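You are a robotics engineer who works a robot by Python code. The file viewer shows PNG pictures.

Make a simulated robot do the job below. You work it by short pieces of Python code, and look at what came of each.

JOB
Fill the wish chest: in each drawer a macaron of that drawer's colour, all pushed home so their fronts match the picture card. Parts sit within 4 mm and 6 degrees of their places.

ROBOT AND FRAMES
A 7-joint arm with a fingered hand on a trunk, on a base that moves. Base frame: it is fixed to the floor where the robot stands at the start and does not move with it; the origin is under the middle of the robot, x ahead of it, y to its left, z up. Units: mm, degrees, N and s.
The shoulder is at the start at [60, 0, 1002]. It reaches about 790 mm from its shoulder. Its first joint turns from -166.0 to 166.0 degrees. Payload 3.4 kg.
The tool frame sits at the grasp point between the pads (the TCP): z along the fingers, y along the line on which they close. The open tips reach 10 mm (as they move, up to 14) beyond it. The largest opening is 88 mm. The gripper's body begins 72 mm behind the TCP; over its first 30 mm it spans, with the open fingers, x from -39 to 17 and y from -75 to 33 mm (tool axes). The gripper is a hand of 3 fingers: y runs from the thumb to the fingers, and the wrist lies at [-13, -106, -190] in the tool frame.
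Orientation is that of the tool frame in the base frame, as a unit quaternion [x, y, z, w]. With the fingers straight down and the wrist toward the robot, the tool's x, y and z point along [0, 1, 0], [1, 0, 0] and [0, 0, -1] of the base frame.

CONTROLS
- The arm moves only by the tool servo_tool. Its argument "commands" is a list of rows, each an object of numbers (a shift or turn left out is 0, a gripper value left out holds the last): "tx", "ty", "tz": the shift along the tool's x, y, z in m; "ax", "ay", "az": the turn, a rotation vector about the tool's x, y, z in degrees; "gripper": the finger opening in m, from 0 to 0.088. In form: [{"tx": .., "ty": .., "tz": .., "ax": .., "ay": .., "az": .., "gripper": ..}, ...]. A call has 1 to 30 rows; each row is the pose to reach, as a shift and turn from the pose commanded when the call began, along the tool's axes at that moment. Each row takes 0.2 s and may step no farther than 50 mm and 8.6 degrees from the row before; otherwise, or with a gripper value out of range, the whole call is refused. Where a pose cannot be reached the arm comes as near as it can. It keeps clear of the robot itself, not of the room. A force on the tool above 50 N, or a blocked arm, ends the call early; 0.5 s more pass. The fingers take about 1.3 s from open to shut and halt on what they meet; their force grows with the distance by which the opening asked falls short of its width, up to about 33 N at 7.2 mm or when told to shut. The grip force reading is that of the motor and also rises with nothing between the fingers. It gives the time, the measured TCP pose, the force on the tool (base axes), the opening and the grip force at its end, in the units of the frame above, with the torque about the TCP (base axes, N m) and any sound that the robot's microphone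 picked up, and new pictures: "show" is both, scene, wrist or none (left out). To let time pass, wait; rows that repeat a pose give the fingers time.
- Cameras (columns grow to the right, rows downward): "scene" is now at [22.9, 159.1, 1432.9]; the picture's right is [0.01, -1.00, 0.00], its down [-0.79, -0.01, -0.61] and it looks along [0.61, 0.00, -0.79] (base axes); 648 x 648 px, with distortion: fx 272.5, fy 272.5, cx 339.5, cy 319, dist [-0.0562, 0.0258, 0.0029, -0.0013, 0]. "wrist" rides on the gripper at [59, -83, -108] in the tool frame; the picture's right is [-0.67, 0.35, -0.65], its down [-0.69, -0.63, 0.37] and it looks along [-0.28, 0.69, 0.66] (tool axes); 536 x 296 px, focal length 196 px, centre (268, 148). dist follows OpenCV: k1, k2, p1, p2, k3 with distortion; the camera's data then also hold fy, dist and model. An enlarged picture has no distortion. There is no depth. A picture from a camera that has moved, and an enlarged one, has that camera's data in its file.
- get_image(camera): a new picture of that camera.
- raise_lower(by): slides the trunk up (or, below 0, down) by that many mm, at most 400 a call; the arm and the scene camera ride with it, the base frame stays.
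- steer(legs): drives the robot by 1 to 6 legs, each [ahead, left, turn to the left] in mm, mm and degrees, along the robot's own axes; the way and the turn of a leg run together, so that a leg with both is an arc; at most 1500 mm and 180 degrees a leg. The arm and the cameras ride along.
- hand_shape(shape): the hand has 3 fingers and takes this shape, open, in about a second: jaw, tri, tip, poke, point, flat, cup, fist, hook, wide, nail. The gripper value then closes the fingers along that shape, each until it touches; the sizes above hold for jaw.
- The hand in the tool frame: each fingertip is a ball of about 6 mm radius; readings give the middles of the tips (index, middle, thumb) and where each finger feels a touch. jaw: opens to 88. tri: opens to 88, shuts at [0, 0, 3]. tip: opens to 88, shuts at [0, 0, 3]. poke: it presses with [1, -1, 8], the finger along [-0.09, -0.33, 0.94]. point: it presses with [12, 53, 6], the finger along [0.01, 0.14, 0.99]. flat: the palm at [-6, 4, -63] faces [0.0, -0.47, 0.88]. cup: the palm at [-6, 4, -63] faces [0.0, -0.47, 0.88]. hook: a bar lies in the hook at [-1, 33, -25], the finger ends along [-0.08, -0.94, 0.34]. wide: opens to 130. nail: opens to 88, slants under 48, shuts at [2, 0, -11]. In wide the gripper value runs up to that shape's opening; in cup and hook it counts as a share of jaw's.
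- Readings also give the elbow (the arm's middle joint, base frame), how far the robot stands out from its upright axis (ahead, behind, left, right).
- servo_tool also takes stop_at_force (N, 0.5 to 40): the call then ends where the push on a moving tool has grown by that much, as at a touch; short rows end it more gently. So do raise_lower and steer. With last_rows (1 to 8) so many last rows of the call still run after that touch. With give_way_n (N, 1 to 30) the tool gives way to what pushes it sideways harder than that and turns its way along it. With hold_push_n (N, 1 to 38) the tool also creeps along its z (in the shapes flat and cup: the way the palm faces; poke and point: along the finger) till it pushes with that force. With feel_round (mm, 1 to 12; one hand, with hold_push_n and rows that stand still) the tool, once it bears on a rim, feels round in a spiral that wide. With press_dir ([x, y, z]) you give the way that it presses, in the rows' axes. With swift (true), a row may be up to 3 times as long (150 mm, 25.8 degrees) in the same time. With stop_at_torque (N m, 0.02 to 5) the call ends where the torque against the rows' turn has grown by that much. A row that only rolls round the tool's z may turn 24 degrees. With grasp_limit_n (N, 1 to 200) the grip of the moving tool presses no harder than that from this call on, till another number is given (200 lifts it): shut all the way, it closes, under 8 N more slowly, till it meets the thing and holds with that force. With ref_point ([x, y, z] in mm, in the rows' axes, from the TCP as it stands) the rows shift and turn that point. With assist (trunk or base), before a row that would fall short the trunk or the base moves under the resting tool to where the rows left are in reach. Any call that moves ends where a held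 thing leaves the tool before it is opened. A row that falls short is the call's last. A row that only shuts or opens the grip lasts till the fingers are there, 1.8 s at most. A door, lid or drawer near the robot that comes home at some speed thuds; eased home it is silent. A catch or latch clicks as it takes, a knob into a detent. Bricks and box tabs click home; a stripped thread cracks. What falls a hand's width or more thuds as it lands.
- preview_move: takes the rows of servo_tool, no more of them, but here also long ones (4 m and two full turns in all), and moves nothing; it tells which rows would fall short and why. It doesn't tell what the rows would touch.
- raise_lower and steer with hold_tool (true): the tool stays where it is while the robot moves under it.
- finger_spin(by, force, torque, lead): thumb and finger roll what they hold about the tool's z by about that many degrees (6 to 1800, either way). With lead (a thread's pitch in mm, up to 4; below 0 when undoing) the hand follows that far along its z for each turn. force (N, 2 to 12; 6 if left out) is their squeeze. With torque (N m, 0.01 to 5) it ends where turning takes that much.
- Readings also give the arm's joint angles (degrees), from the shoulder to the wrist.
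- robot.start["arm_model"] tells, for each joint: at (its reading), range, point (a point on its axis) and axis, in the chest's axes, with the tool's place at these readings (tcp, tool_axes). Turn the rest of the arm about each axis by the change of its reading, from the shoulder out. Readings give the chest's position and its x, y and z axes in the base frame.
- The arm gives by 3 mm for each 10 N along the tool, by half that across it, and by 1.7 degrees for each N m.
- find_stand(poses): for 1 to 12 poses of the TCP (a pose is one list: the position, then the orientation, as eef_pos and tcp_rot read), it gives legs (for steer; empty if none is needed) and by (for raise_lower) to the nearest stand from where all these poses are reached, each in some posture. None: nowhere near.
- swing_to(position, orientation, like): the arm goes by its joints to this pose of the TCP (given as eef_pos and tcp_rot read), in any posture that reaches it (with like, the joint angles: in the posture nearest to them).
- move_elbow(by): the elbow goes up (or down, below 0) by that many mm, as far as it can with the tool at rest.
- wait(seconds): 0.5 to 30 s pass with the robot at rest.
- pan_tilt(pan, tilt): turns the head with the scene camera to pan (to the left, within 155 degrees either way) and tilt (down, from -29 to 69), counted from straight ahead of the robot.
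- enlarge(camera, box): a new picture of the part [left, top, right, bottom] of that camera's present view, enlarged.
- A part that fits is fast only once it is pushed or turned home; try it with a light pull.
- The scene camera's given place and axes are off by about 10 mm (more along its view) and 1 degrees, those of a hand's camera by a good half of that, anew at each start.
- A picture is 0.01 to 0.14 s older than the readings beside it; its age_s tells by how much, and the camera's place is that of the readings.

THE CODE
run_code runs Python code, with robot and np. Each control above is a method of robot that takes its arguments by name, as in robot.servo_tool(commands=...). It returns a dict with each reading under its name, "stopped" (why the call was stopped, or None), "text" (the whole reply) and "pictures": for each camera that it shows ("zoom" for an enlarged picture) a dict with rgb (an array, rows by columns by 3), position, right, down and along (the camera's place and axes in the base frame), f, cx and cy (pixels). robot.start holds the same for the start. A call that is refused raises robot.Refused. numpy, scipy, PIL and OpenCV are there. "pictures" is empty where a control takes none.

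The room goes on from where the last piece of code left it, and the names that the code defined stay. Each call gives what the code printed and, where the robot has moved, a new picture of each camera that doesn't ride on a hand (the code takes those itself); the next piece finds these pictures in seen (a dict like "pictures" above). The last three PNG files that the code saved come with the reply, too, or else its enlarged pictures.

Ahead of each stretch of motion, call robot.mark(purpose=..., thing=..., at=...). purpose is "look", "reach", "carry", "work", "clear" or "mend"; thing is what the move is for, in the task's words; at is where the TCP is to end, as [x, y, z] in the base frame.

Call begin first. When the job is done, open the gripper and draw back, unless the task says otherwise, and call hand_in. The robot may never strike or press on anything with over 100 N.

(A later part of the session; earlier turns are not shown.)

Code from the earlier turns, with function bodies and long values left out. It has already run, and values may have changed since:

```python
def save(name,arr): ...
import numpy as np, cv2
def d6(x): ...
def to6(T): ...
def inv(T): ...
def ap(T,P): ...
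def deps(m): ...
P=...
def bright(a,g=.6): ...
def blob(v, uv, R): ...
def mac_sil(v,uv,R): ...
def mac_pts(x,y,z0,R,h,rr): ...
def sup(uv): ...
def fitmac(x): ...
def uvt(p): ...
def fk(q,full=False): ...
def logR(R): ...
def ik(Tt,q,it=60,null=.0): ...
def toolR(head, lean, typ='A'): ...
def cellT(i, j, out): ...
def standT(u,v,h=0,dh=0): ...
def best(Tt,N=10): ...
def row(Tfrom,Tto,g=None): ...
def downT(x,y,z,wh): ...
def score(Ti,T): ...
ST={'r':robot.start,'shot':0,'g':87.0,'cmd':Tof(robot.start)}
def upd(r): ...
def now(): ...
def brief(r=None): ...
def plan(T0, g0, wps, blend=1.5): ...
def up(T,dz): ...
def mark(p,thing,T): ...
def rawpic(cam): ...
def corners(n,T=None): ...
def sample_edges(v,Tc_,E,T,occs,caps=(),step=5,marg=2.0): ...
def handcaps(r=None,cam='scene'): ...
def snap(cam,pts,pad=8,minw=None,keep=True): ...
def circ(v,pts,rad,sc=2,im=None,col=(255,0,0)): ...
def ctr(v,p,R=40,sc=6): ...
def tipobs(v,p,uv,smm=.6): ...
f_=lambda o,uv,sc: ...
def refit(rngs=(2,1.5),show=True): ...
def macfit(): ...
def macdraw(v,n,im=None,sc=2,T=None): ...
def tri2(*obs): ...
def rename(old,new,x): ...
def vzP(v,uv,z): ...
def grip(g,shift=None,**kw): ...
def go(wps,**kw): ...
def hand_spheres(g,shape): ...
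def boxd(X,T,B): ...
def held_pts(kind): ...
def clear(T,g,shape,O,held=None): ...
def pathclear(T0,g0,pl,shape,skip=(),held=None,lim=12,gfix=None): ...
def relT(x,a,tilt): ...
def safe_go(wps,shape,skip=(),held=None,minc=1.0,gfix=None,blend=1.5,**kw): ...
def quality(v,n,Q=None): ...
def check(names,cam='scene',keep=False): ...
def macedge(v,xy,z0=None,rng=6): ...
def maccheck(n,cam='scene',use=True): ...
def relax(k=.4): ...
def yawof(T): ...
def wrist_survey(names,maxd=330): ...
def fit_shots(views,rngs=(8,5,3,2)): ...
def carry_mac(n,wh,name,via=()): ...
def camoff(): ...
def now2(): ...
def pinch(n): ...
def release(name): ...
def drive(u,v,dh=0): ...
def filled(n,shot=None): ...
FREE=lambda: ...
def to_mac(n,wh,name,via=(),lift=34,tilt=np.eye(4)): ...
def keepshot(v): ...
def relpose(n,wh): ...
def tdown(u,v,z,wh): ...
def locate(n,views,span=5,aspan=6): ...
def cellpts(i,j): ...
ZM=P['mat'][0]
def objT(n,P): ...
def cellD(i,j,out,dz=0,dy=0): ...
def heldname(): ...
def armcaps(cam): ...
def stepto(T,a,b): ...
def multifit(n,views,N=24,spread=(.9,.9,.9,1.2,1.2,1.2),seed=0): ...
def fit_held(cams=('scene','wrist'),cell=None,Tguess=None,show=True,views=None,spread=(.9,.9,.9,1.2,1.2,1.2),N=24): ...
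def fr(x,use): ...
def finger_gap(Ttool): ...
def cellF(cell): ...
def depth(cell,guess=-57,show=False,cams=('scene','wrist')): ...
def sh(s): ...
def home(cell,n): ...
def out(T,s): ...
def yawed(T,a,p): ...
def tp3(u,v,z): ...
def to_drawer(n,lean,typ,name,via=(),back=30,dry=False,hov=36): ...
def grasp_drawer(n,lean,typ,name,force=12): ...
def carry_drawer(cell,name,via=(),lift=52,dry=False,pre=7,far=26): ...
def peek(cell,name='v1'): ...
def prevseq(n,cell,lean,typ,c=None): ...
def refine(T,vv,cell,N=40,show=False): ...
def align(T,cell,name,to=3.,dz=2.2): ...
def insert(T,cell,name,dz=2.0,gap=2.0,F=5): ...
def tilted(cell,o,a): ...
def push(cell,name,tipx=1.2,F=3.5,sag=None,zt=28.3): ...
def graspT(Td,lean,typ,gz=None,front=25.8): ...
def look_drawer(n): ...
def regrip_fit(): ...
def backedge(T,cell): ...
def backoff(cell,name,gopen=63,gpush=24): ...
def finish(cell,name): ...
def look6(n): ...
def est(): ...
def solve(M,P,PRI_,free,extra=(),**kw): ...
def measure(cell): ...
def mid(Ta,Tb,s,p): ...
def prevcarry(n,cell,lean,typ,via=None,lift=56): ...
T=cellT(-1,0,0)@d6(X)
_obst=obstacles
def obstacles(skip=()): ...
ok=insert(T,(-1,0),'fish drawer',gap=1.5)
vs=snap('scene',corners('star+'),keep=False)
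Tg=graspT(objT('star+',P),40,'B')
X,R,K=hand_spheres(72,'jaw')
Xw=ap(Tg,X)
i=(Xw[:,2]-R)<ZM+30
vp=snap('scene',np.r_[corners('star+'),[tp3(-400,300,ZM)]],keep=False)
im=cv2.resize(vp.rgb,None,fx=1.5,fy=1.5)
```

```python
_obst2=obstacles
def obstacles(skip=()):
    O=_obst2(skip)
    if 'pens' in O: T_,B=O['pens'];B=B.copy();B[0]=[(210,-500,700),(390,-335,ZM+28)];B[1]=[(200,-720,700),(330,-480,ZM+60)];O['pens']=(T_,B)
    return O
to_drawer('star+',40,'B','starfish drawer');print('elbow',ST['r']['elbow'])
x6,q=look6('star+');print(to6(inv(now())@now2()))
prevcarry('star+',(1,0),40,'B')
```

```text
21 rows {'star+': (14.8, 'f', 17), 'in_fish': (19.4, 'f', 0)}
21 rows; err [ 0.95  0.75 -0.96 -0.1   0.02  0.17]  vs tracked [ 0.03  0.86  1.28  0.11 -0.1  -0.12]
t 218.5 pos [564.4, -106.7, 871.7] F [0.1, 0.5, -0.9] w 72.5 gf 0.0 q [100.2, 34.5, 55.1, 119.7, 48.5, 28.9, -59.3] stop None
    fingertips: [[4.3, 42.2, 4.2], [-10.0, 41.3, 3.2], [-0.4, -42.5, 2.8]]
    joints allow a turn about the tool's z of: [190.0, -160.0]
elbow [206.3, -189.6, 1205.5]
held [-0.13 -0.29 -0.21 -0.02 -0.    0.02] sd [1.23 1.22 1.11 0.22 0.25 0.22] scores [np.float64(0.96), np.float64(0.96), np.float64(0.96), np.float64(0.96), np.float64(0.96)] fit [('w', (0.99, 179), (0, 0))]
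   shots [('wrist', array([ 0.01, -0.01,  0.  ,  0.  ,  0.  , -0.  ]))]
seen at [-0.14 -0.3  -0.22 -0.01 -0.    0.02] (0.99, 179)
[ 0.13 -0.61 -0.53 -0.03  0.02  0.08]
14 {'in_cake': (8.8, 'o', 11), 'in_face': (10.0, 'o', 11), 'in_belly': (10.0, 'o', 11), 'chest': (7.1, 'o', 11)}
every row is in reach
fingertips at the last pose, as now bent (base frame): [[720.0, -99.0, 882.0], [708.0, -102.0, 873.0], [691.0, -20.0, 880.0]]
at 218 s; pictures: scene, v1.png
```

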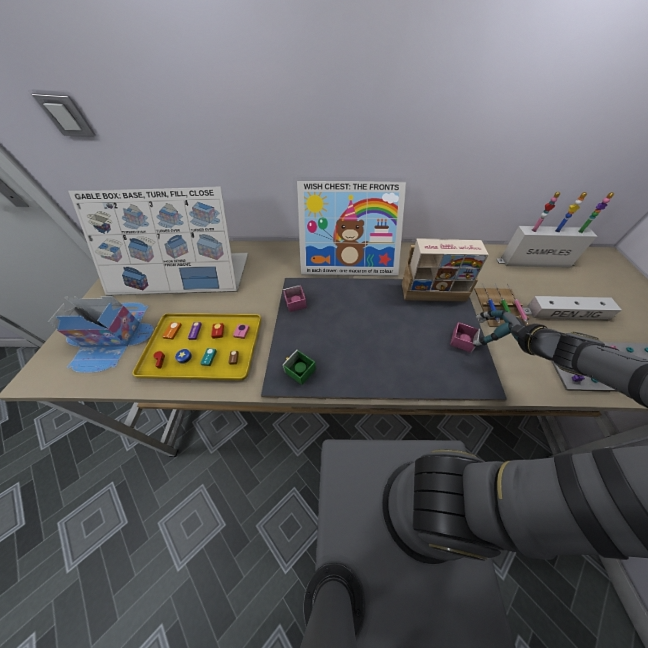

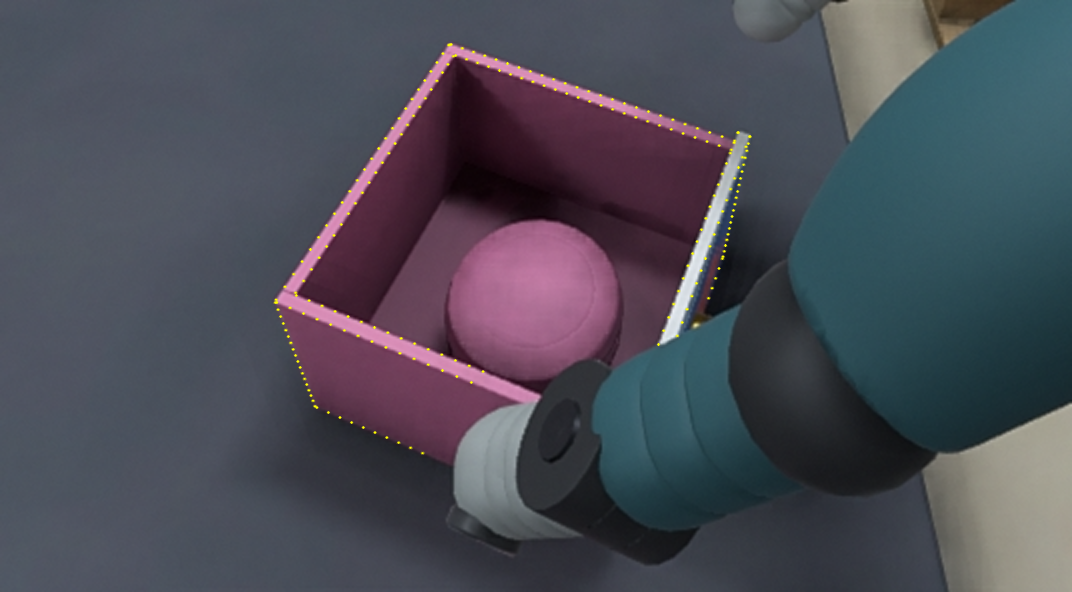

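```python
vc6=snap('scene',corners('chest'),pad=6,keep=False);keepshot(vc6);save('v2',cv2.resize(vc6.rgb[100:550,50:620],None,fx=2.2,fy=2.2,interpolation=cv2.INTER_CUBIC))
grasp_drawer('star+',40,'B','starfish drawer');regrip_fit();relax(.6)
carry_drawer((1,0),'starfish drawer',pre=5.5,lift=50);print('elbow',ST['r']['elbow'])
T,vv=measure((1,0))
```

```text
{'star+': (5.4, 'f', 3), 'table': (11.4, 'f', 3)}
err [ 1.05  0.3  -1.91  0.14 -0.07 -0.19]
t 221.8 pos [563.7, -107.9, 838.8] F [-0.1, 0.4, 0.6] w 46.6 gf 11.7 q [99.0, 41.7, 53.2, 119.6, 47.9, 24.3, -64.4] stop None
    mean force: [0.13, -0.06, -0.12]
    fingertips: [[5.6, 25.0, 3.1], [-10.3, 25.1, 3.2], [0.2, -34.0, 2.5]]
    touch: [[4.4, 21.7, 3.2], [-10.0, 22.4, 2.9], [0.1, -30.3, 2.2]]
    joints allow a turn about the tool's z of: [200.0, -170.0]
held [-0.23  0.56 -1.2   0.12  0.88 -1.29] sd [1.21 1.18 1.12 0.21 0.35 0.23] scores [np.float64(0.86), np.float64(0.85), np.float64(0.85), np.float64(0.85), np.float64(0.85)] fit [('w', (0.9, 175), (0, 0))]
   shots [('wrist', array([ 0.01, -0.02, -0.06, -0.  , -0.  , -0.  ]))]
drawer in tool [ 1.2   2.79  2.35 -0.1  -1.02  1.42] (0.9, 175)
15 rows {'in_cake': (9.1, 'o', 14), 'in_face': (10.2, 'o', 14), 'in_belly': (8.6, 'o', 14), 'chest': (5.6, 'o', 14)}
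15 rows; err [ 2.45 -0.13 -0.51  0.22 -0.02 -0.18]  vs tracked [1.46 0.89 1.84 0.04 0.09 0.27]
t 225.4 pos [659.5, -78.4, 883.9] F [0.1, 0.2, 0.0] w 46.6 gf 12.3 q [80.1, 56.0, 78.8, 120.3, 59.7, -67.1, -21.8] stop None
    fingertips: [[5.6, 25.0, 3.1], [-10.0, 25.1, 3.2], [0.2, -34.0, 2.5]]
    touch: [[4.9, 22.1, 2.9], [-9.8, 21.2, 2.5], [0.0, -29.4, 2.7]]
    joints allow a turn about the tool's z of: [290.0, -280.0]
elbow [286.2, -211.8, 1139.6]
held [ 2.39 -1.45 -0.48 -0.16 -1.47  0.33] sd [0.24 0.19 0.34 0.15 0.24 0.18] scores [np.float64(0.83), np.float64(0.83), np.float64(0.81), np.float64(0.68), np.float64(0.68)] fit [('s', (0, 0), (0.84, 397)), ('w', (0.93, 175), (0.88, 118))]
   shots [('scene', array([ 0.09, -0.21, -0.2 , -0.02, -0.02, -0.05])), ('wrist', array([ 0.64, -0.9 , -0.74, -0.03,  0.08, -0.03]))]
   in cell frame [ 5.91 -1.19  1.07 -0.39 -1.37  0.16] back edge y,z [-1.14  0.43]
held [ 0.06  0.65  0.09 -0.01  0.05 -0.01] sd [0.24 0.18 0.33 0.15 0.24 0.18] scores [np.float64(0.82), np.float64(0.82), np.float64(0.82), np.float64(0.82), np.float64(0.82)] fit [('s', (0, 0), (0.84, 397)), ('w', (0.93, 174), (1.0, 118))]
   shots [('scene', array([ 0.09, -0.21, -0.2 , -0.02, -0.02, -0.05])), ('wrist', array([ 1.03, -1.32, -0.38, -0.02,  0.06,  0.  ]))]
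   in cell frame [ 5.97 -0.54  1.16 -0.4  -1.31  0.14] back edge y,z [-0.48  0.54]
at 225 s; pictures: scene, v2.png, v1.png
```

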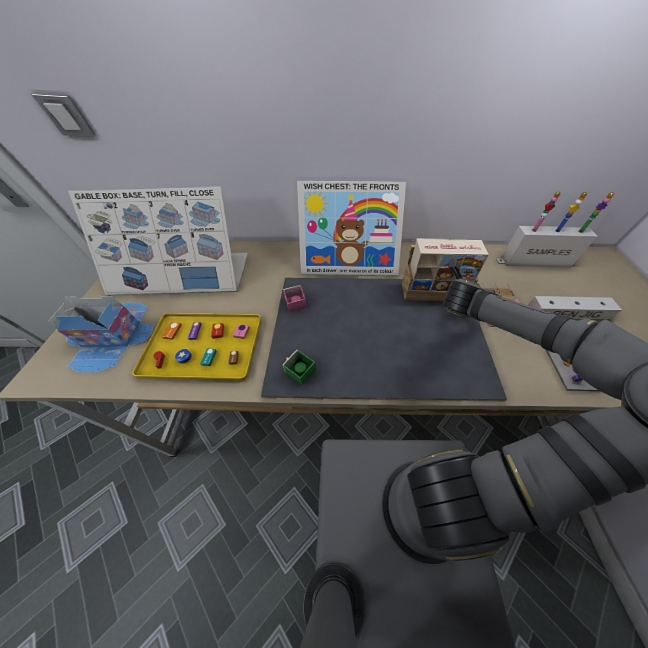

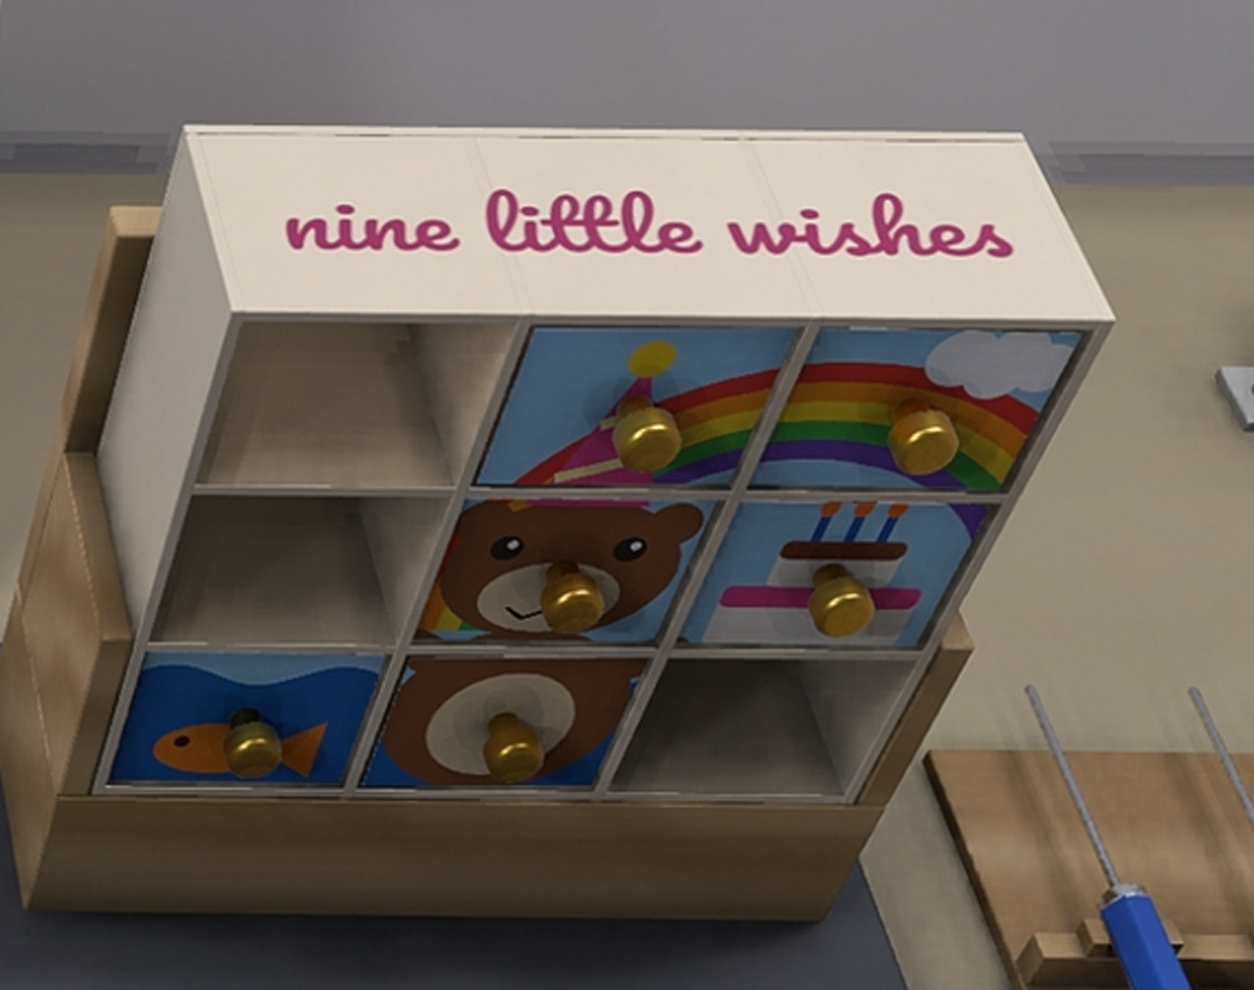

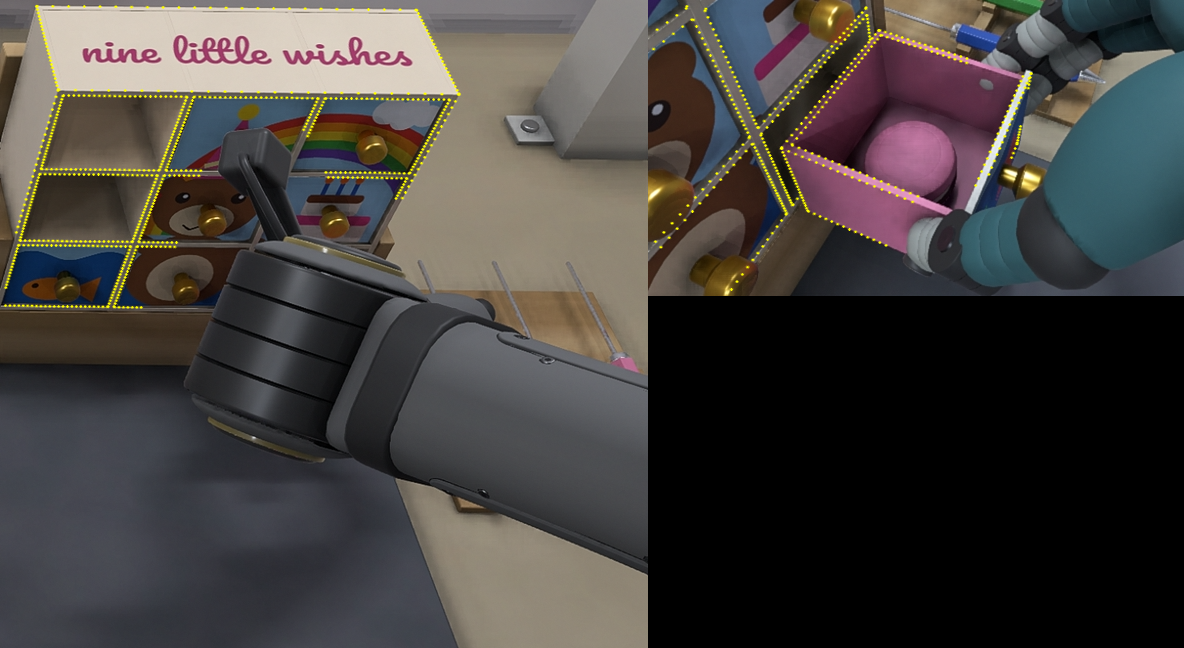

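```python
v=snap('wrist',np.r_[cellpts(1,0),cellpts(1,1),cellpts(0,0),cellpts(0,1),cellpts(1,2)],pad=4,keep=False);v.objs=vv[1].objs;vv.append(v)
T,vv=fit_held(cell=(1,0),Tguess=T,views=vv,spread=(.7,.7,.7,.7,1,.7),N=40)
ok=False
if abs(backedge(T,(1,0))[0])<1.4:
    ok=insert(T,(1,0),'starfish drawer',gap=1.8)
    peek((1,0),'v2')
```

```text
held [-0.1   0.03 -0.22 -0.04 -0.09 -0.04] sd [0.18 0.13 0.18 0.12 0.21 0.15] scores [np.float64(0.82), np.float64(0.82), np.float64(0.82), np.float64(0.82), np.float64(0.82)] fit [('s', (0, 0), (0.84, 397)), ('w', (0.94, 174), (0.97, 118)), ('w', (0.89, 72), (0.89, 244))]
   shots [('scene', array([ 0.09, -0.21, -0.2 , -0.02, -0.02, -0.05])), ('wrist', array([ 0.78, -1.33, -0.1 , -0.07,  0.1 , -0.  ]))]
   in cell frame [ 5.87 -0.51  0.94 -0.44 -1.4   0.1 ] back edge y,z [-0.42  0.27]
insert to -32.0
{'in_belly': (9.2, 'f', 0), 'chest': (1.5, 'f', 0)}
t 228.0 pos [693.3, -67.7, 884.3] F [-0.7, 0.5, -0.4] w 45.2 gf 11.9 q [72.8, 58.9, 75.5, 112.1, 58.0, -67.2, -22.8] stop None
    fingertips: [[5.6, 25.0, 3.1], [-9.1, 24.7, 3.5], [0.2, -34.0, 2.5]]
    touch: [[5.6, 23.3, 3.0], [-8.8, 21.1, 2.9], [-0.1, -29.9, 2.1]]
    joints allow a turn about the tool's z of: [290.0, -270.0]
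drawer by the readings [-30.41  -0.52   2.19  -0.01  -0.01   0.05]
at 228 s; pictures: scene, v1.png, v2.png
```

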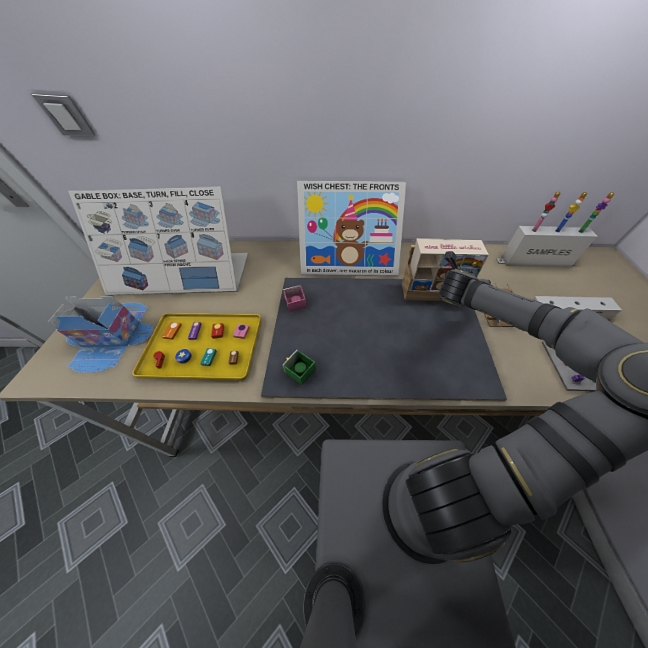

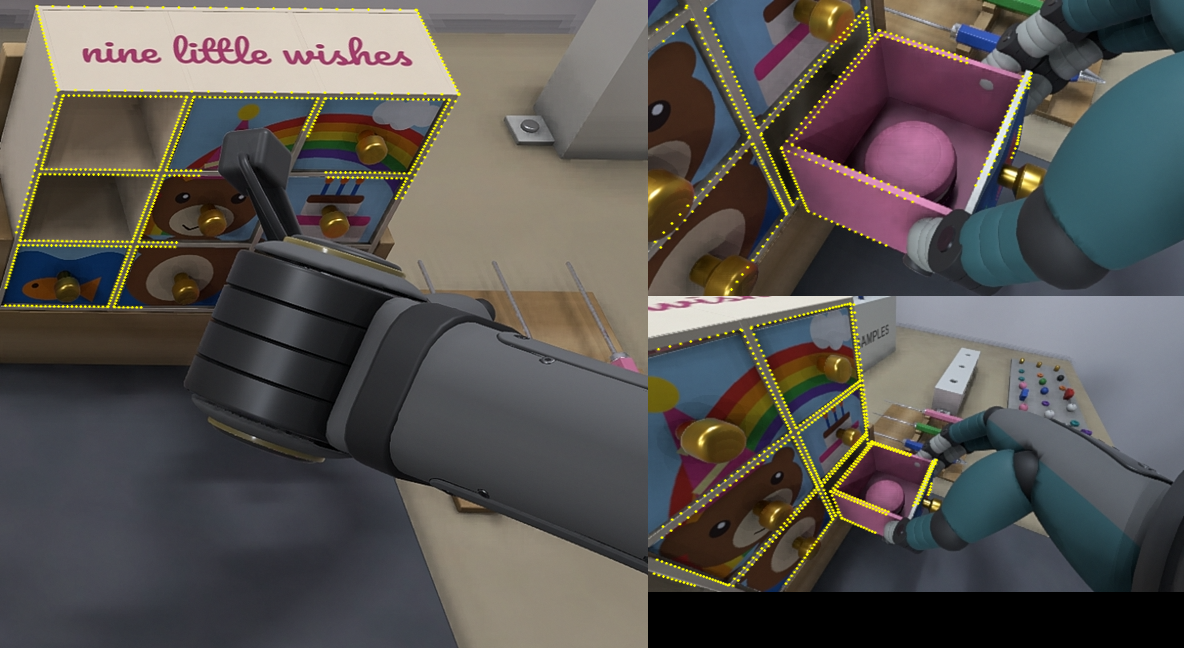

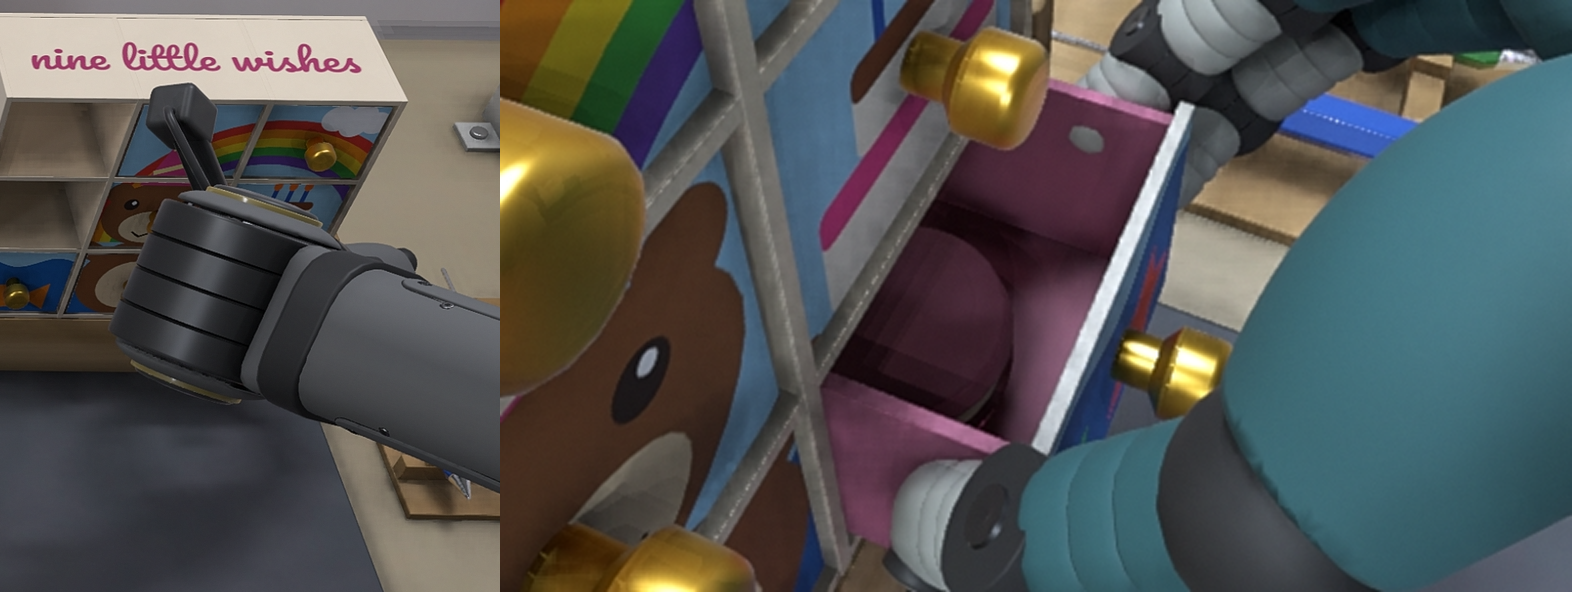

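```python
if ok: finish((1,0),'starfish drawer')
```

```text
front 25.5 tip 9.8 back by 26.2 dy -2.4
{'in_belly': (9.1, 'f', 0), 'chest': (1.5, 'f', 0)}
t 231.8 pos [668.5, -74.5, 884.5] F [-0.6, -2.0, -0.1] w 23.1 gf 0.1 q [77.7, 56.5, 77.3, 118.7, 57.8, -67.2, -20.1] stop None
    fingertips: [[4.8, 20.1, 3.6], [-8.9, 18.6, 2.5], [-0.3, -17.6, 1.5]]
    touch: [[8.2, 21.4, 11.3], -, -]
    joints allow a turn about the tool's z of: [290.0, -280.0]
tips in cell frame [ 35.74  22.78  32.25  46.91  21.52  24.19  41.75 -14.8   30.47]
held [ 0.7   0.66 -2.62 -0.86 -0.   -0.66] sd [0.18 0.38 0.55 0.28 0.24 0.22] scores [np.float64(0.52), np.float64(0.51), np.float64(0.49), np.float64(0.48), np.float64(0.47)] fit [('s', (0, 0), (0.82, 393)), ('w', (0.54, 123), (0.83, 153))]
   shots [('wrist', array([ 0.7 , -0.15, -0.3 ,  0.07, -0.07, -0.02])), ('scene', array([ 0.22,  0.  , -0.27, -0.01,  0.01, -0.06]))]
   in cell frame [-30.1    0.66  -2.14  -0.91   9.3   -0.59] back edge y,z [1.25 1.96]
held [-2.72  0.42  0.45  0.48  0.66  1.71] sd [0.24 0.35 0.51 0.26 0.26 0.23] scores [np.float64(0.35), np.float64(0.34), np.float64(0.34), np.float64(0.34), np.float64(0.33)] fit [('s', (0, 0), (0.8, 393)), ('w', (0.33, 133), (0.99, 140))]
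   shots [('wrist', array([ 0.76, -0.54,  0.24,  0.11, -0.  , -0.05])), ('scene', array([ 0.21,  0.25, -0.2 ,  0.01,  0.01, -0.05]))]
   in cell frame [-33.13   0.42   0.45   0.48   0.66   1.71] back edge y,z [-0.54  0.75]
at 232 s; pictures: scene, v1.png
```

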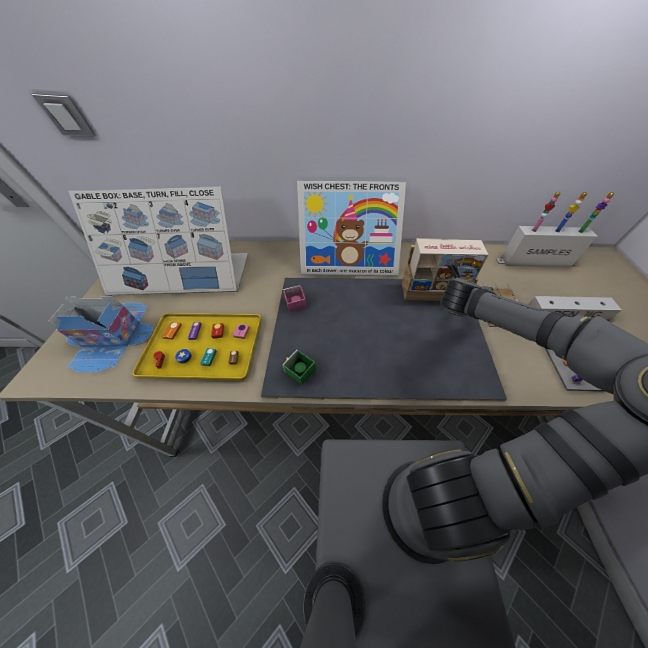

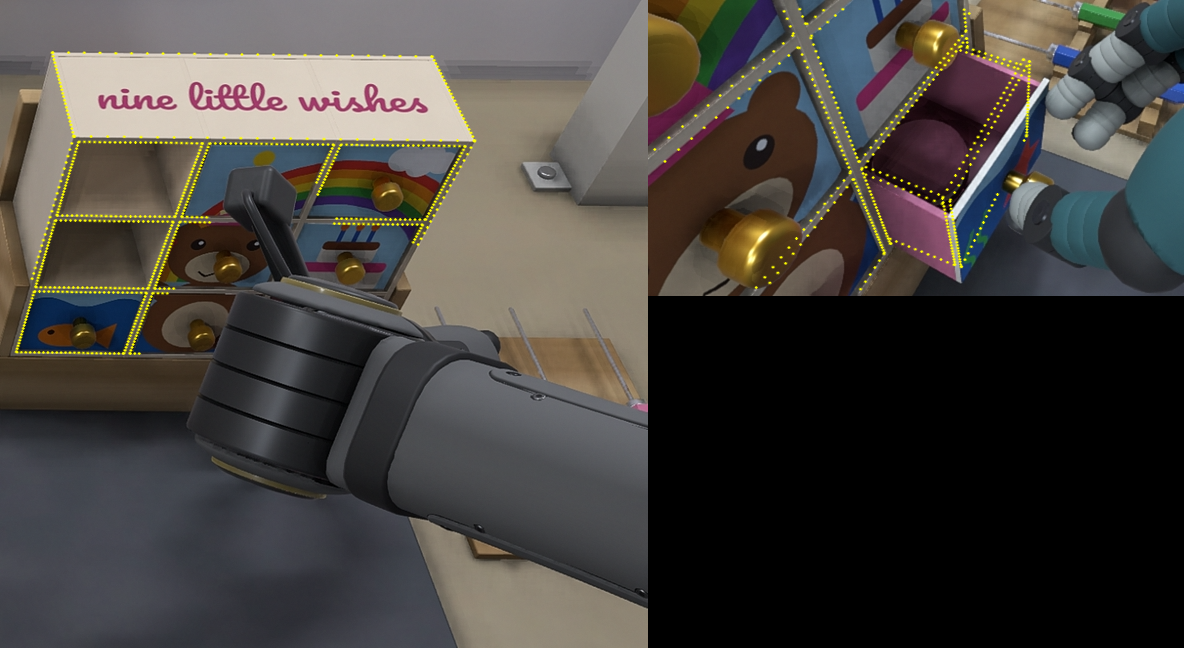

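```python
def wide_view(cell,vv):
    i,j=cell;cs=[(a,b) for a in (i-1,i,i+1) for b in (j-1,j,j+1) if -1<=a<=1 and 0<=b<=2]
    v=snap('wrist',np.concatenate([cellpts(*c_) for c_ in cs]),pad=4,keep=False)
    if v is not None: v.objs=vv[1].objs;vv.append(v)
    return vv
T,vv=fit_held(cell=(1,0),Tguess=tilted((1,0),-29,9.5),N=4,show=False);vv=wide_view((1,0),vv)
res=[]
for o,a in [(-31,8),(-29,9.3),(-27,10),(-30,6)]:
    T,_=fit_held(cell=(1,0),Tguess=tilted((1,0),o,a),views=vv,spread=(1,.6,.5,.4,1,.8),N=40,show=False);res.append((quality(vv[1],heldname())[0],T))
T,_=fit_held(cell=(1,0),Tguess=max(res,key=lambda r:r[0])[1],views=vv,spread=(.6,.5,.5,.4,.7,.6),N=30)
print(ap(inv(cellF((1,0)))@T,[[29,20,0],[29,20,30],[29,20,40],[-27,0,37.3]]))
```

```text
held [-0.2   1.98 -2.59  2.11 -0.92  0.52] sd [0.19 0.35 0.48 0.29 0.26 0.22] scores [np.float64(0.51), np.float64(0.44), np.float64(0.38), np.float64(0.35)] fit [('s', (0, 0), (0.82, 393)), ('w', (0.48, 122), (0.92, 154))]
   shots [('wrist', array([ 0.81, -0.56,  0.23,  0.11, -0.02, -0.07])), ('scene', array([ 0.22,  0.  , -0.28, -0.01,  0.01, -0.06]))]
   in cell frame [-29.59   1.98  -2.18   2.15   8.58   0.35] back edge y,z [1.06 1.61]
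held [ 1.32  0.95  0.84 -0.13 -3.52 -4.  ] sd [0.18 0.25 0.34 0.2  0.22 0.18] scores [np.float64(0.59), np.float64(0.56), np.float64(0.53), np.float64(0.52), np.float64(0.51)] fit [('s', (0, 0), (0.82, 393)), ('w', (0.61, 128), (0.97, 142)), ('w', (0.65, 72), (0.94, 220))]
   shots [('wrist', array([ 0.97, -0.53, -0.03,  0.13, -0.04, -0.04])), ('scene', array([ 0.22,  0.  , -0.28, -0.01,  0.01, -0.06]))]
   in cell frame [-29.54   0.95   1.22  -0.41   4.48  -3.98] back edge y,z [2.9  3.25]
held [-0.22 -1.28  1.15  0.13  0.15 -0.65] sd [0.14 0.22 0.31 0.18 0.19 0.19] scores [np.float64(0.54), np.float64(0.53), np.float64(0.53), np.float64(0.53), np.float64(0.53)] fit [('s', (0, 0), (0.82, 393)), ('w', (0.56, 129), (0.98, 132)), ('w', (0.67, 75), (0.94, 215))]
   shots [('wrist', array([ 0.99, -0.55, -0.02,  0.11, -0.06, -0.04])), ('scene', array([ 0.22,  0.  , -0.28, -0.01,  0.01, -0.06]))]
   in cell frame [-29.01  -1.28   1.5    0.08   9.45  -0.66] back edge y,z [-1.01  5.67]
held [-0.75 -1.02  0.63  0.12 -2.61 -1.9 ] sd [0.17 0.2  0.29 0.16 0.23 0.19] scores [np.float64(0.55), np.float64(0.53), np.float64(0.5), np.float64(0.49), np.float64(0.48)] fit [('s', (0, 0), (0.82, 393)), ('w', (0.51, 128), (0.98, 133)), ('w', (0.67, 73), (0.94, 215))]
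   shots [('wrist', array([ 0.99, -0.56, -0.02,  0.11, -0.06, -0.04])), ('scene', array([ 0.22,  0.  , -0.28, -0.01,  0.01, -0.06]))]
   in cell frame [-27.63  -1.02   0.76  -0.04   7.39  -1.9 ] back edge y,z [-0.16  4.07]
held [ 0.76 -1.35 -0.08 -2.88  0.54 -1.06] sd [0.15 0.23 0.3  0.18 0.2  0.2 ] scores [np.float64(0.52), np.float64(0.51), np.float64(0.5), np.float64(0.48), np.float64(0.47)] fit [('s', (0, 0), (0.82, 393)), ('w', (0.52, 129), (0.96, 140)), ('w', (0.58, 72), (0.94, 218))]
   shots [('wrist', array([ 0.98, -0.54, -0.03,  0.13, -0.05, -0.04])), ('scene', array([ 0.22,  0.  , -0.28, -0.01,  0.01, -0.06]))]
   in cell frame [-29.24  -1.35   0.17  -2.94   6.54  -0.91] back edge y,z [0.09 3.07]
held [ 1.64  0.19 -1.24 -1.17 -2.34  0.3 ] sd [0.15 0.24 0.32 0.2  0.17 0.17] scores [np.float64(0.63), np.float64(0.62), np.float64(0.61), np.float64(0.61), np.float64(0.61)] fit [('s', (0, 0), (0.82, 393)), ('w', (0.66, 128), (0.97, 142)), ('w', (0.64, 72), (0.94, 220))]
   shots [('wrist', array([ 0.97, -0.53, -0.04,  0.13, -0.04, -0.04])), ('scene', array([ 0.22,  0.  , -0.28, -0.01,  0.01, -0.06]))]
   in cell frame [-27.99   1.02  -0.15  -1.65   2.18  -3.63] back edge y,z [3.25 0.83]
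[[ 29.12  19.12  -1.83]
 [ 30.29  19.95  28.14]
 [ 30.68  20.22  38.13]
 [-26.53   3.77  38.11]]
at 232 s; pictures: v1.png
```

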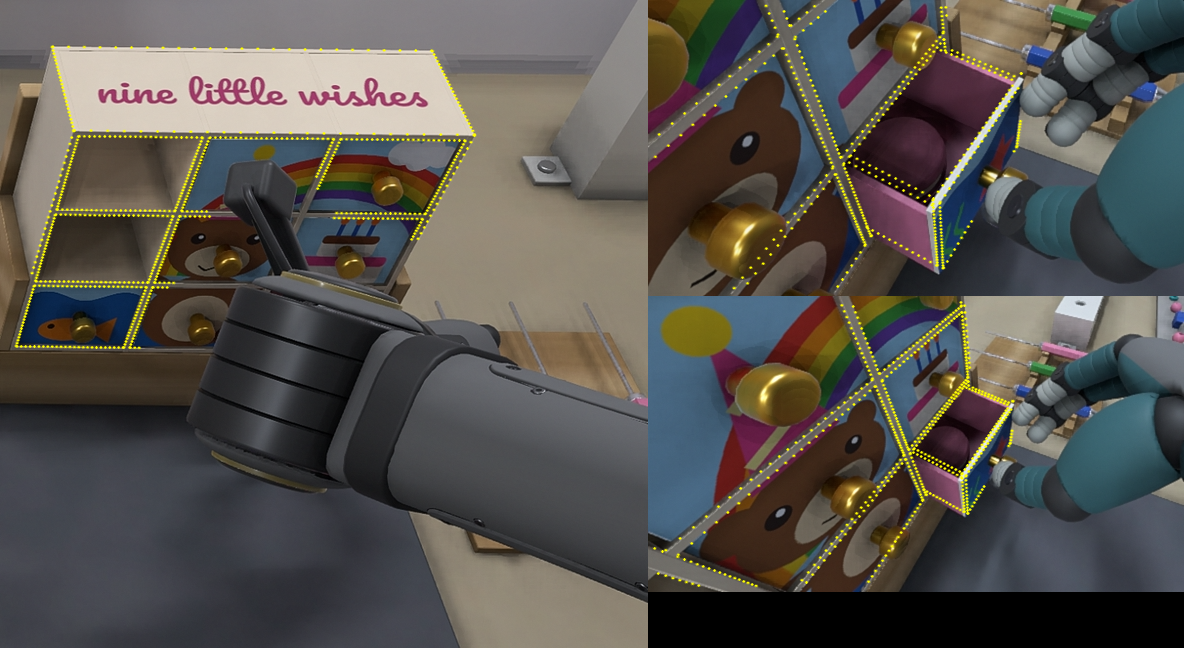

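```python
save('v1',cv2.resize(vv[1].rgb,None,fx=4,fy=4,interpolation=cv2.INTER_CUBIC)[:,600:2000])
```

```text
at 232 s; pictures: v1.png
```

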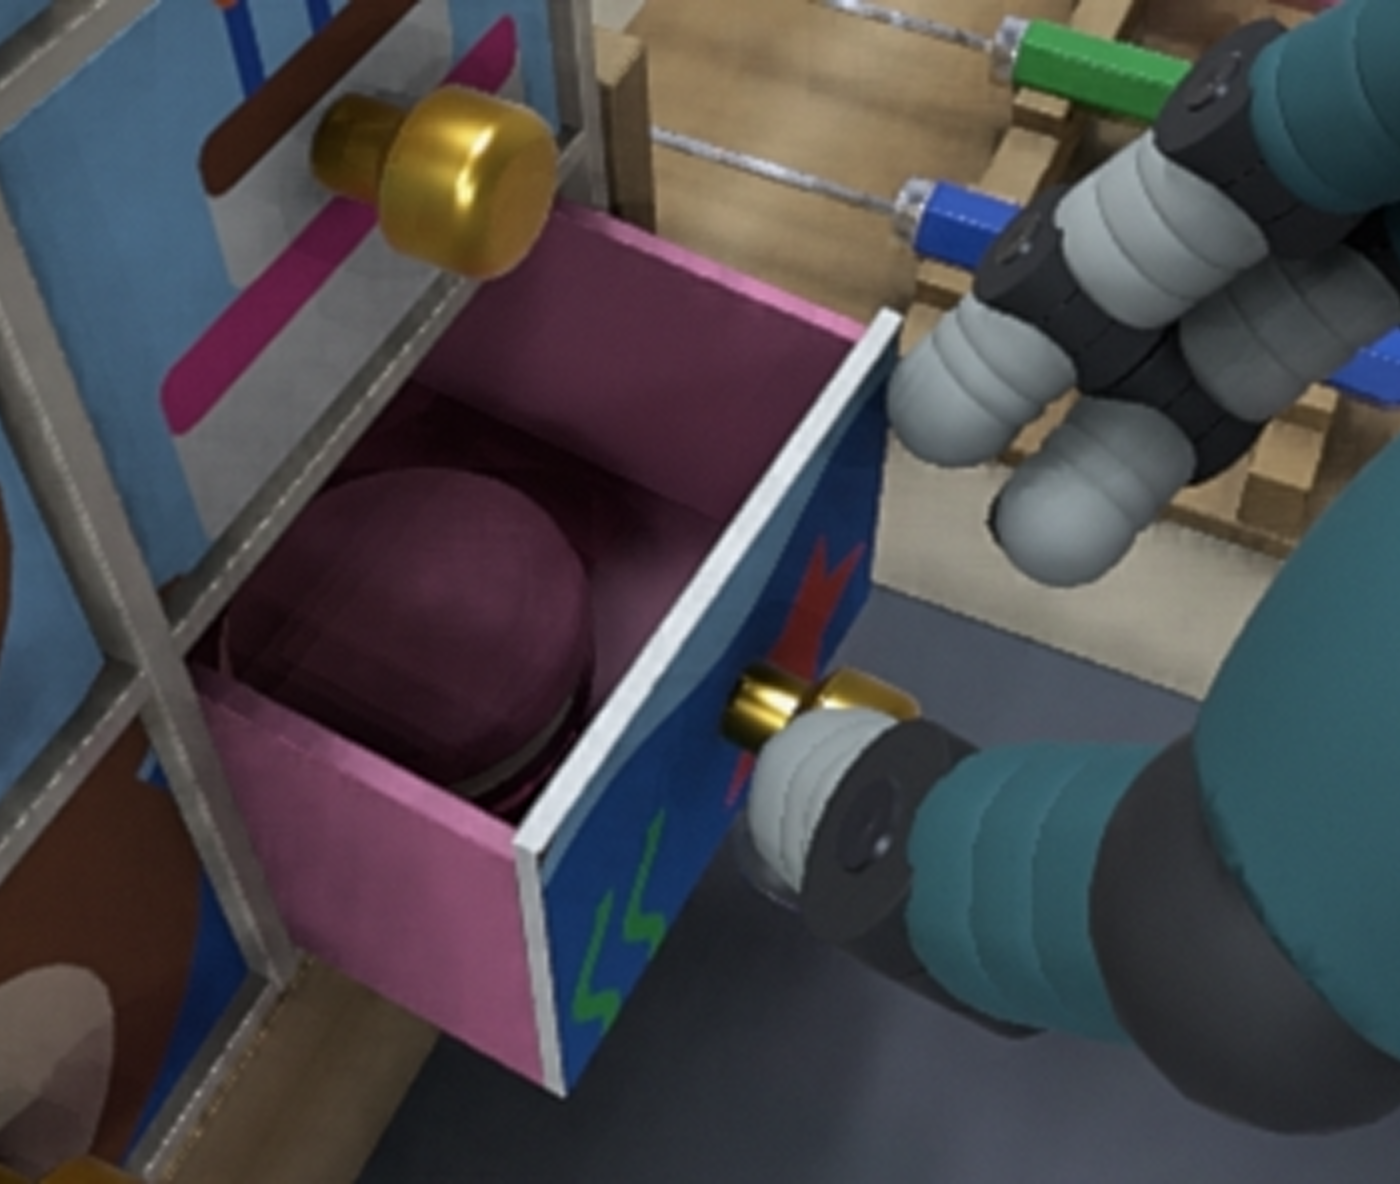

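```python
import inspect
peek((1,0),'v1')
e=est();Fc=cellF((1,0));print(ap(inv(Fc)@e,ST['r']['fingertips']))
print(ST['r']['ft_force'])
```

```text
[[ 35.74  22.78  32.25]
 [ 46.91  21.52  24.19]
 [ 41.75 -14.8   30.47]]
[-0.6, -2.0, -0.1]
at 232 s; pictures: v1.png
```

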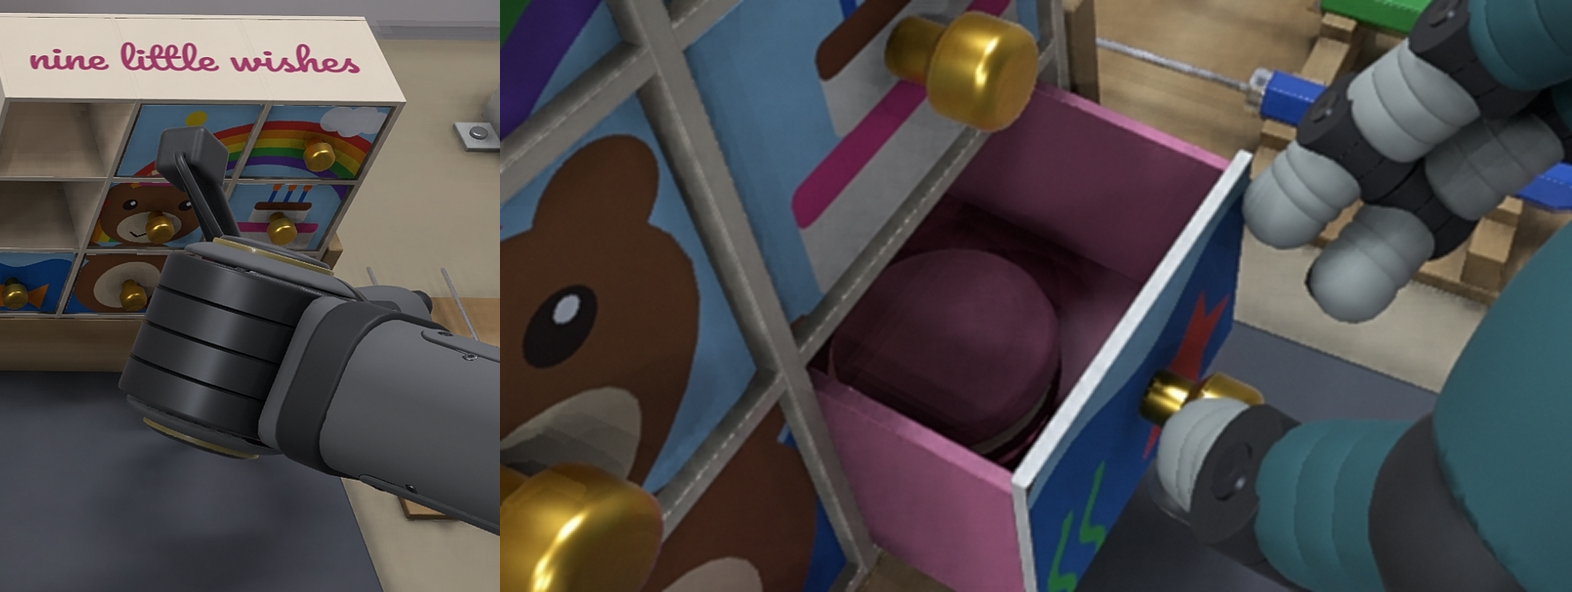

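```python
push((1,0),'starfish drawer',sag=25.0,zt=26.5)
peek((1,0),'v1')
```

```text
{'in_cake': (10.0, 'f', 0), 'in_belly': (11.0, 'f', 0), 'chest': (4.3, 'f', 0)}
t 233.3 pos [668.0, -72.8, 875.9] F [0.9, -5.4, 1.0] w 26.9 gf 0.0 q [76.6, 56.7, 75.9, 119.1, 56.8, -67.7, -18.3] stop stopped in row 4: the force on the tool changed by as much as was asked; the commanded pose now lies on the row's line, as far along as the tool got
    fingertips: [[4.5, 20.2, 3.9], [-8.9, 18.6, 2.5], [-0.2, -19.2, 2.4]]
    touch: [[9.3, 21.7, 9.1], -, -]
    joints allow a turn about the tool's z of: [290.0, -280.0]
    stopped in row 4: the force on the tool changed by as much as was asked; the commanded pose now lies on the row's line, as far along as the tool got
tips in cell frame [ 36.51  21.32  23.54  47.62  19.9   15.89  41.55 -18.01  21.39] push 0.6904717709431487
at 233 s; pictures: scene, v1.png
```

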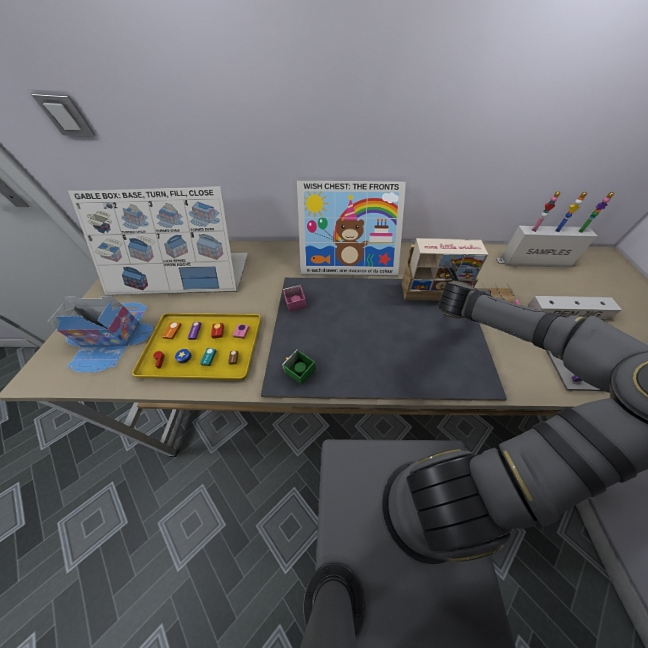

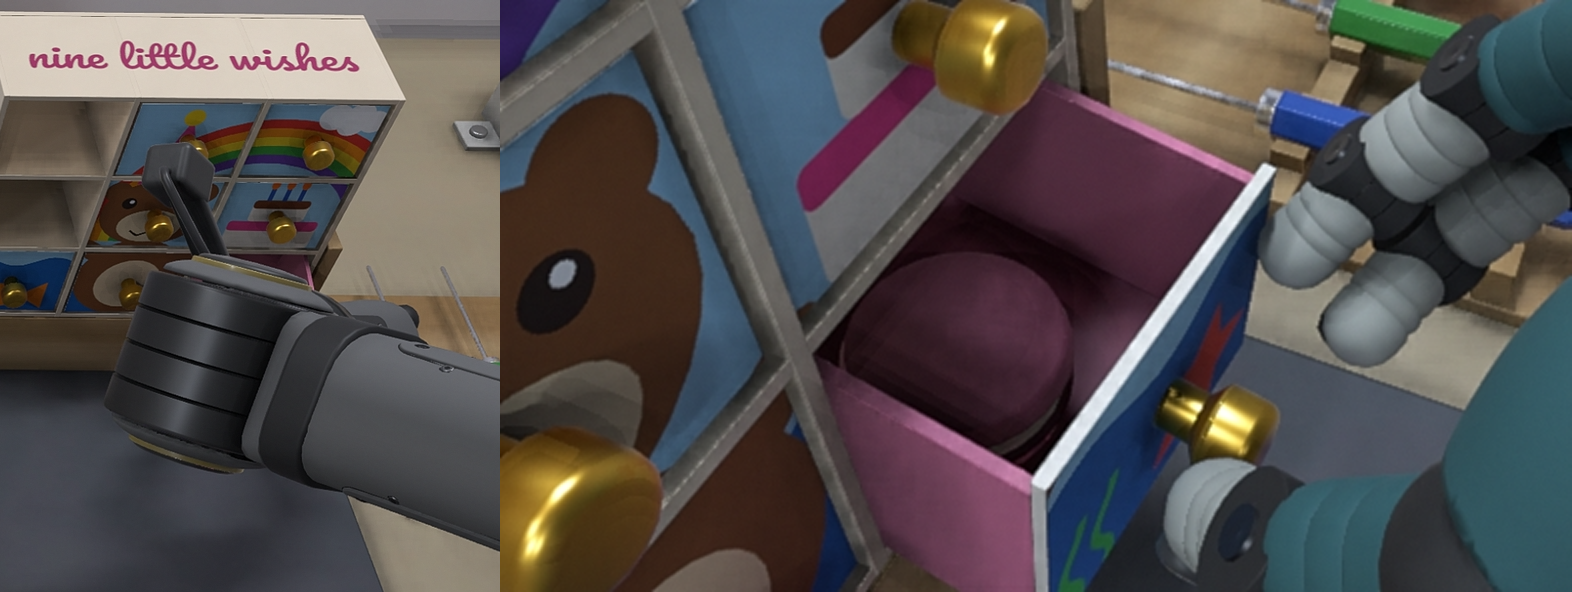

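```python
cell=(1,0)
vv=None;res=[]
for o,a,yw in [(-27,9,0),(-27,9,-3),(-27,4,-3),(-27,0,-3),(-27,4,0)]:
    Tg_=cellF(cell)@d6([0,0,0,0,0,yw])@d6([0,0,0,0,a,0])@d6([o+26.93,0,0,0,0,0])
    T,vv=fit_held(cell=cell,Tguess=Tg_,views=vv,spread=(1.5,.6,.6,.8,1.5,1.2),N=60,show=False)
    q=[quality(v,heldname())[0] for v in vv]
    res.append((q,to6(inv(cellT(*cell,0))@T),T));print('   -->',q,res[-1][1])
print([(v.cam,v.rgb.shape) for v in vv])
```

```text
held [-0.58 -1.06 -0.53 -2.31  0.39 -1.72] sd [0.2  0.29 0.42 0.22 0.27 0.21] scores [np.float64(0.53), np.float64(0.5), np.float64(0.49), np.float64(0.48), np.float64(0.47)] fit [('s', (0, 0), (0.81, 411)), ('w', (0.54, 135), (0.96, 137))]
   shots [('wrist', array([-0.34, -0.64,  0.08, -0.01, -0.06,  0.02])), ('scene', array([ 0.29,  0.1 , -0.23, -0.01,  0.01, -0.07]))]
   in cell frame [-27.66  -1.06  -0.43  -2.44   9.39  -1.53] back edge y,z [0.5  3.68]
   --> [0, 0.54] [-27.66  -1.06  -0.43  -2.44   9.39  -1.53]
held [-1.22 -0.24 -0.88 -0.04 -4.2  -2.16] sd [0.17 0.23 0.38 0.18 0.21 0.17] scores [np.float64(0.86), np.float64(0.74), np.float64(0.58), np.float64(0.56), np.float64(0.55)] fit [('s', (0, 0), (0.81, 411)), ('w', (0.95, 130), (0.96, 138))]
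   shots [('wrist', array([-0.32, -0.65,  0.04, -0.01, -0.06,  0.02])), ('scene', array([ 0.29,  0.08, -0.23, -0.01,  0.01, -0.06]))]
   in cell frame [-28.36  -0.16  -0.67  -0.09   4.8   -5.15] back edge y,z [2.21 1.51]
   --> [0, 0.95] [-28.36  -0.16  -0.67  -0.09   4.8   -5.15]
held [-1.29 -0.23 -0.77 -0.14  0.78 -2.16] sd [0.18 0.23 0.38 0.18 0.21 0.18] scores [np.float64(0.89), np.float64(0.88), np.float64(0.71), np.float64(0.66), np.float64(0.65)] fit [('s', (0, 0), (0.81, 411)), ('w', (0.95, 130), (0.96, 138))]
   shots [('wrist', array([-0.33, -0.65,  0.04, -0.01, -0.06,  0.02])), ('scene', array([ 0.29,  0.08, -0.23, -0.01,  0.01, -0.06]))]
   in cell frame [-28.35  -0.16  -0.68  -0.09   4.79  -5.15] back edge y,z [2.21 1.5 ]
   --> [0, 0.95] [-28.35  -0.16  -0.68  -0.09   4.79  -5.15]
held [ 3.9  -0.72 -0.5   0.22 -1.04 -2.38] sd [0.29 0.26 0.41 0.2  0.31 0.21] scores [np.float64(0.57), np.float64(0.49), np.float64(0.47), np.float64(0.44), np.float64(0.44)] fit [('s', (0, 0), (0.81, 411)), ('w', (0.61, 136), (0.96, 138))]
   shots [('wrist', array([-0.33, -0.66,  0.05, -0.01, -0.06,  0.02])), ('scene', array([ 0.29,  0.08, -0.23, -0.01,  0.01, -0.06]))]
   in cell frame [-23.14  -0.92  -0.5    0.19  -1.05  -5.38] back edge y,z [ 1.56 -0.99]
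   --> [0, 0.61] [-23.14  -0.92  -0.5    0.19  -1.05  -5.38]
held [ 1.31  1.36 -1.37 -0.27  0.06  0.35] sd [0.25 0.31 0.49 0.24 0.32 0.23] scores [np.float64(0.39), np.float64(0.37), np.float64(0.37), np.float64(0.35), np.float64(0.35)] fit [('s', (0, 0), (0.81, 411)), ('w', (0.36, 135), (0.95, 139))]
   shots [('wrist', array([-0.32, -0.65,  0.04, -0.01, -0.06,  0.02])), ('scene', array([ 0.29,  0.08, -0.23, -0.01,  0.01, -0.06]))]
   in cell frame [-25.79   1.36  -1.45  -0.25   4.06   0.36] back edge y,z [1.29 0.41]
   --> [0, 0.36] [-25.79   1.36  -1.45  -0.25   4.06   0.36]
[('scene', (648, 648, 3)), ('wrist', (296, 536, 3))]
at 233 s; pictures: 609_zoom.png, 610_zoom.png
```

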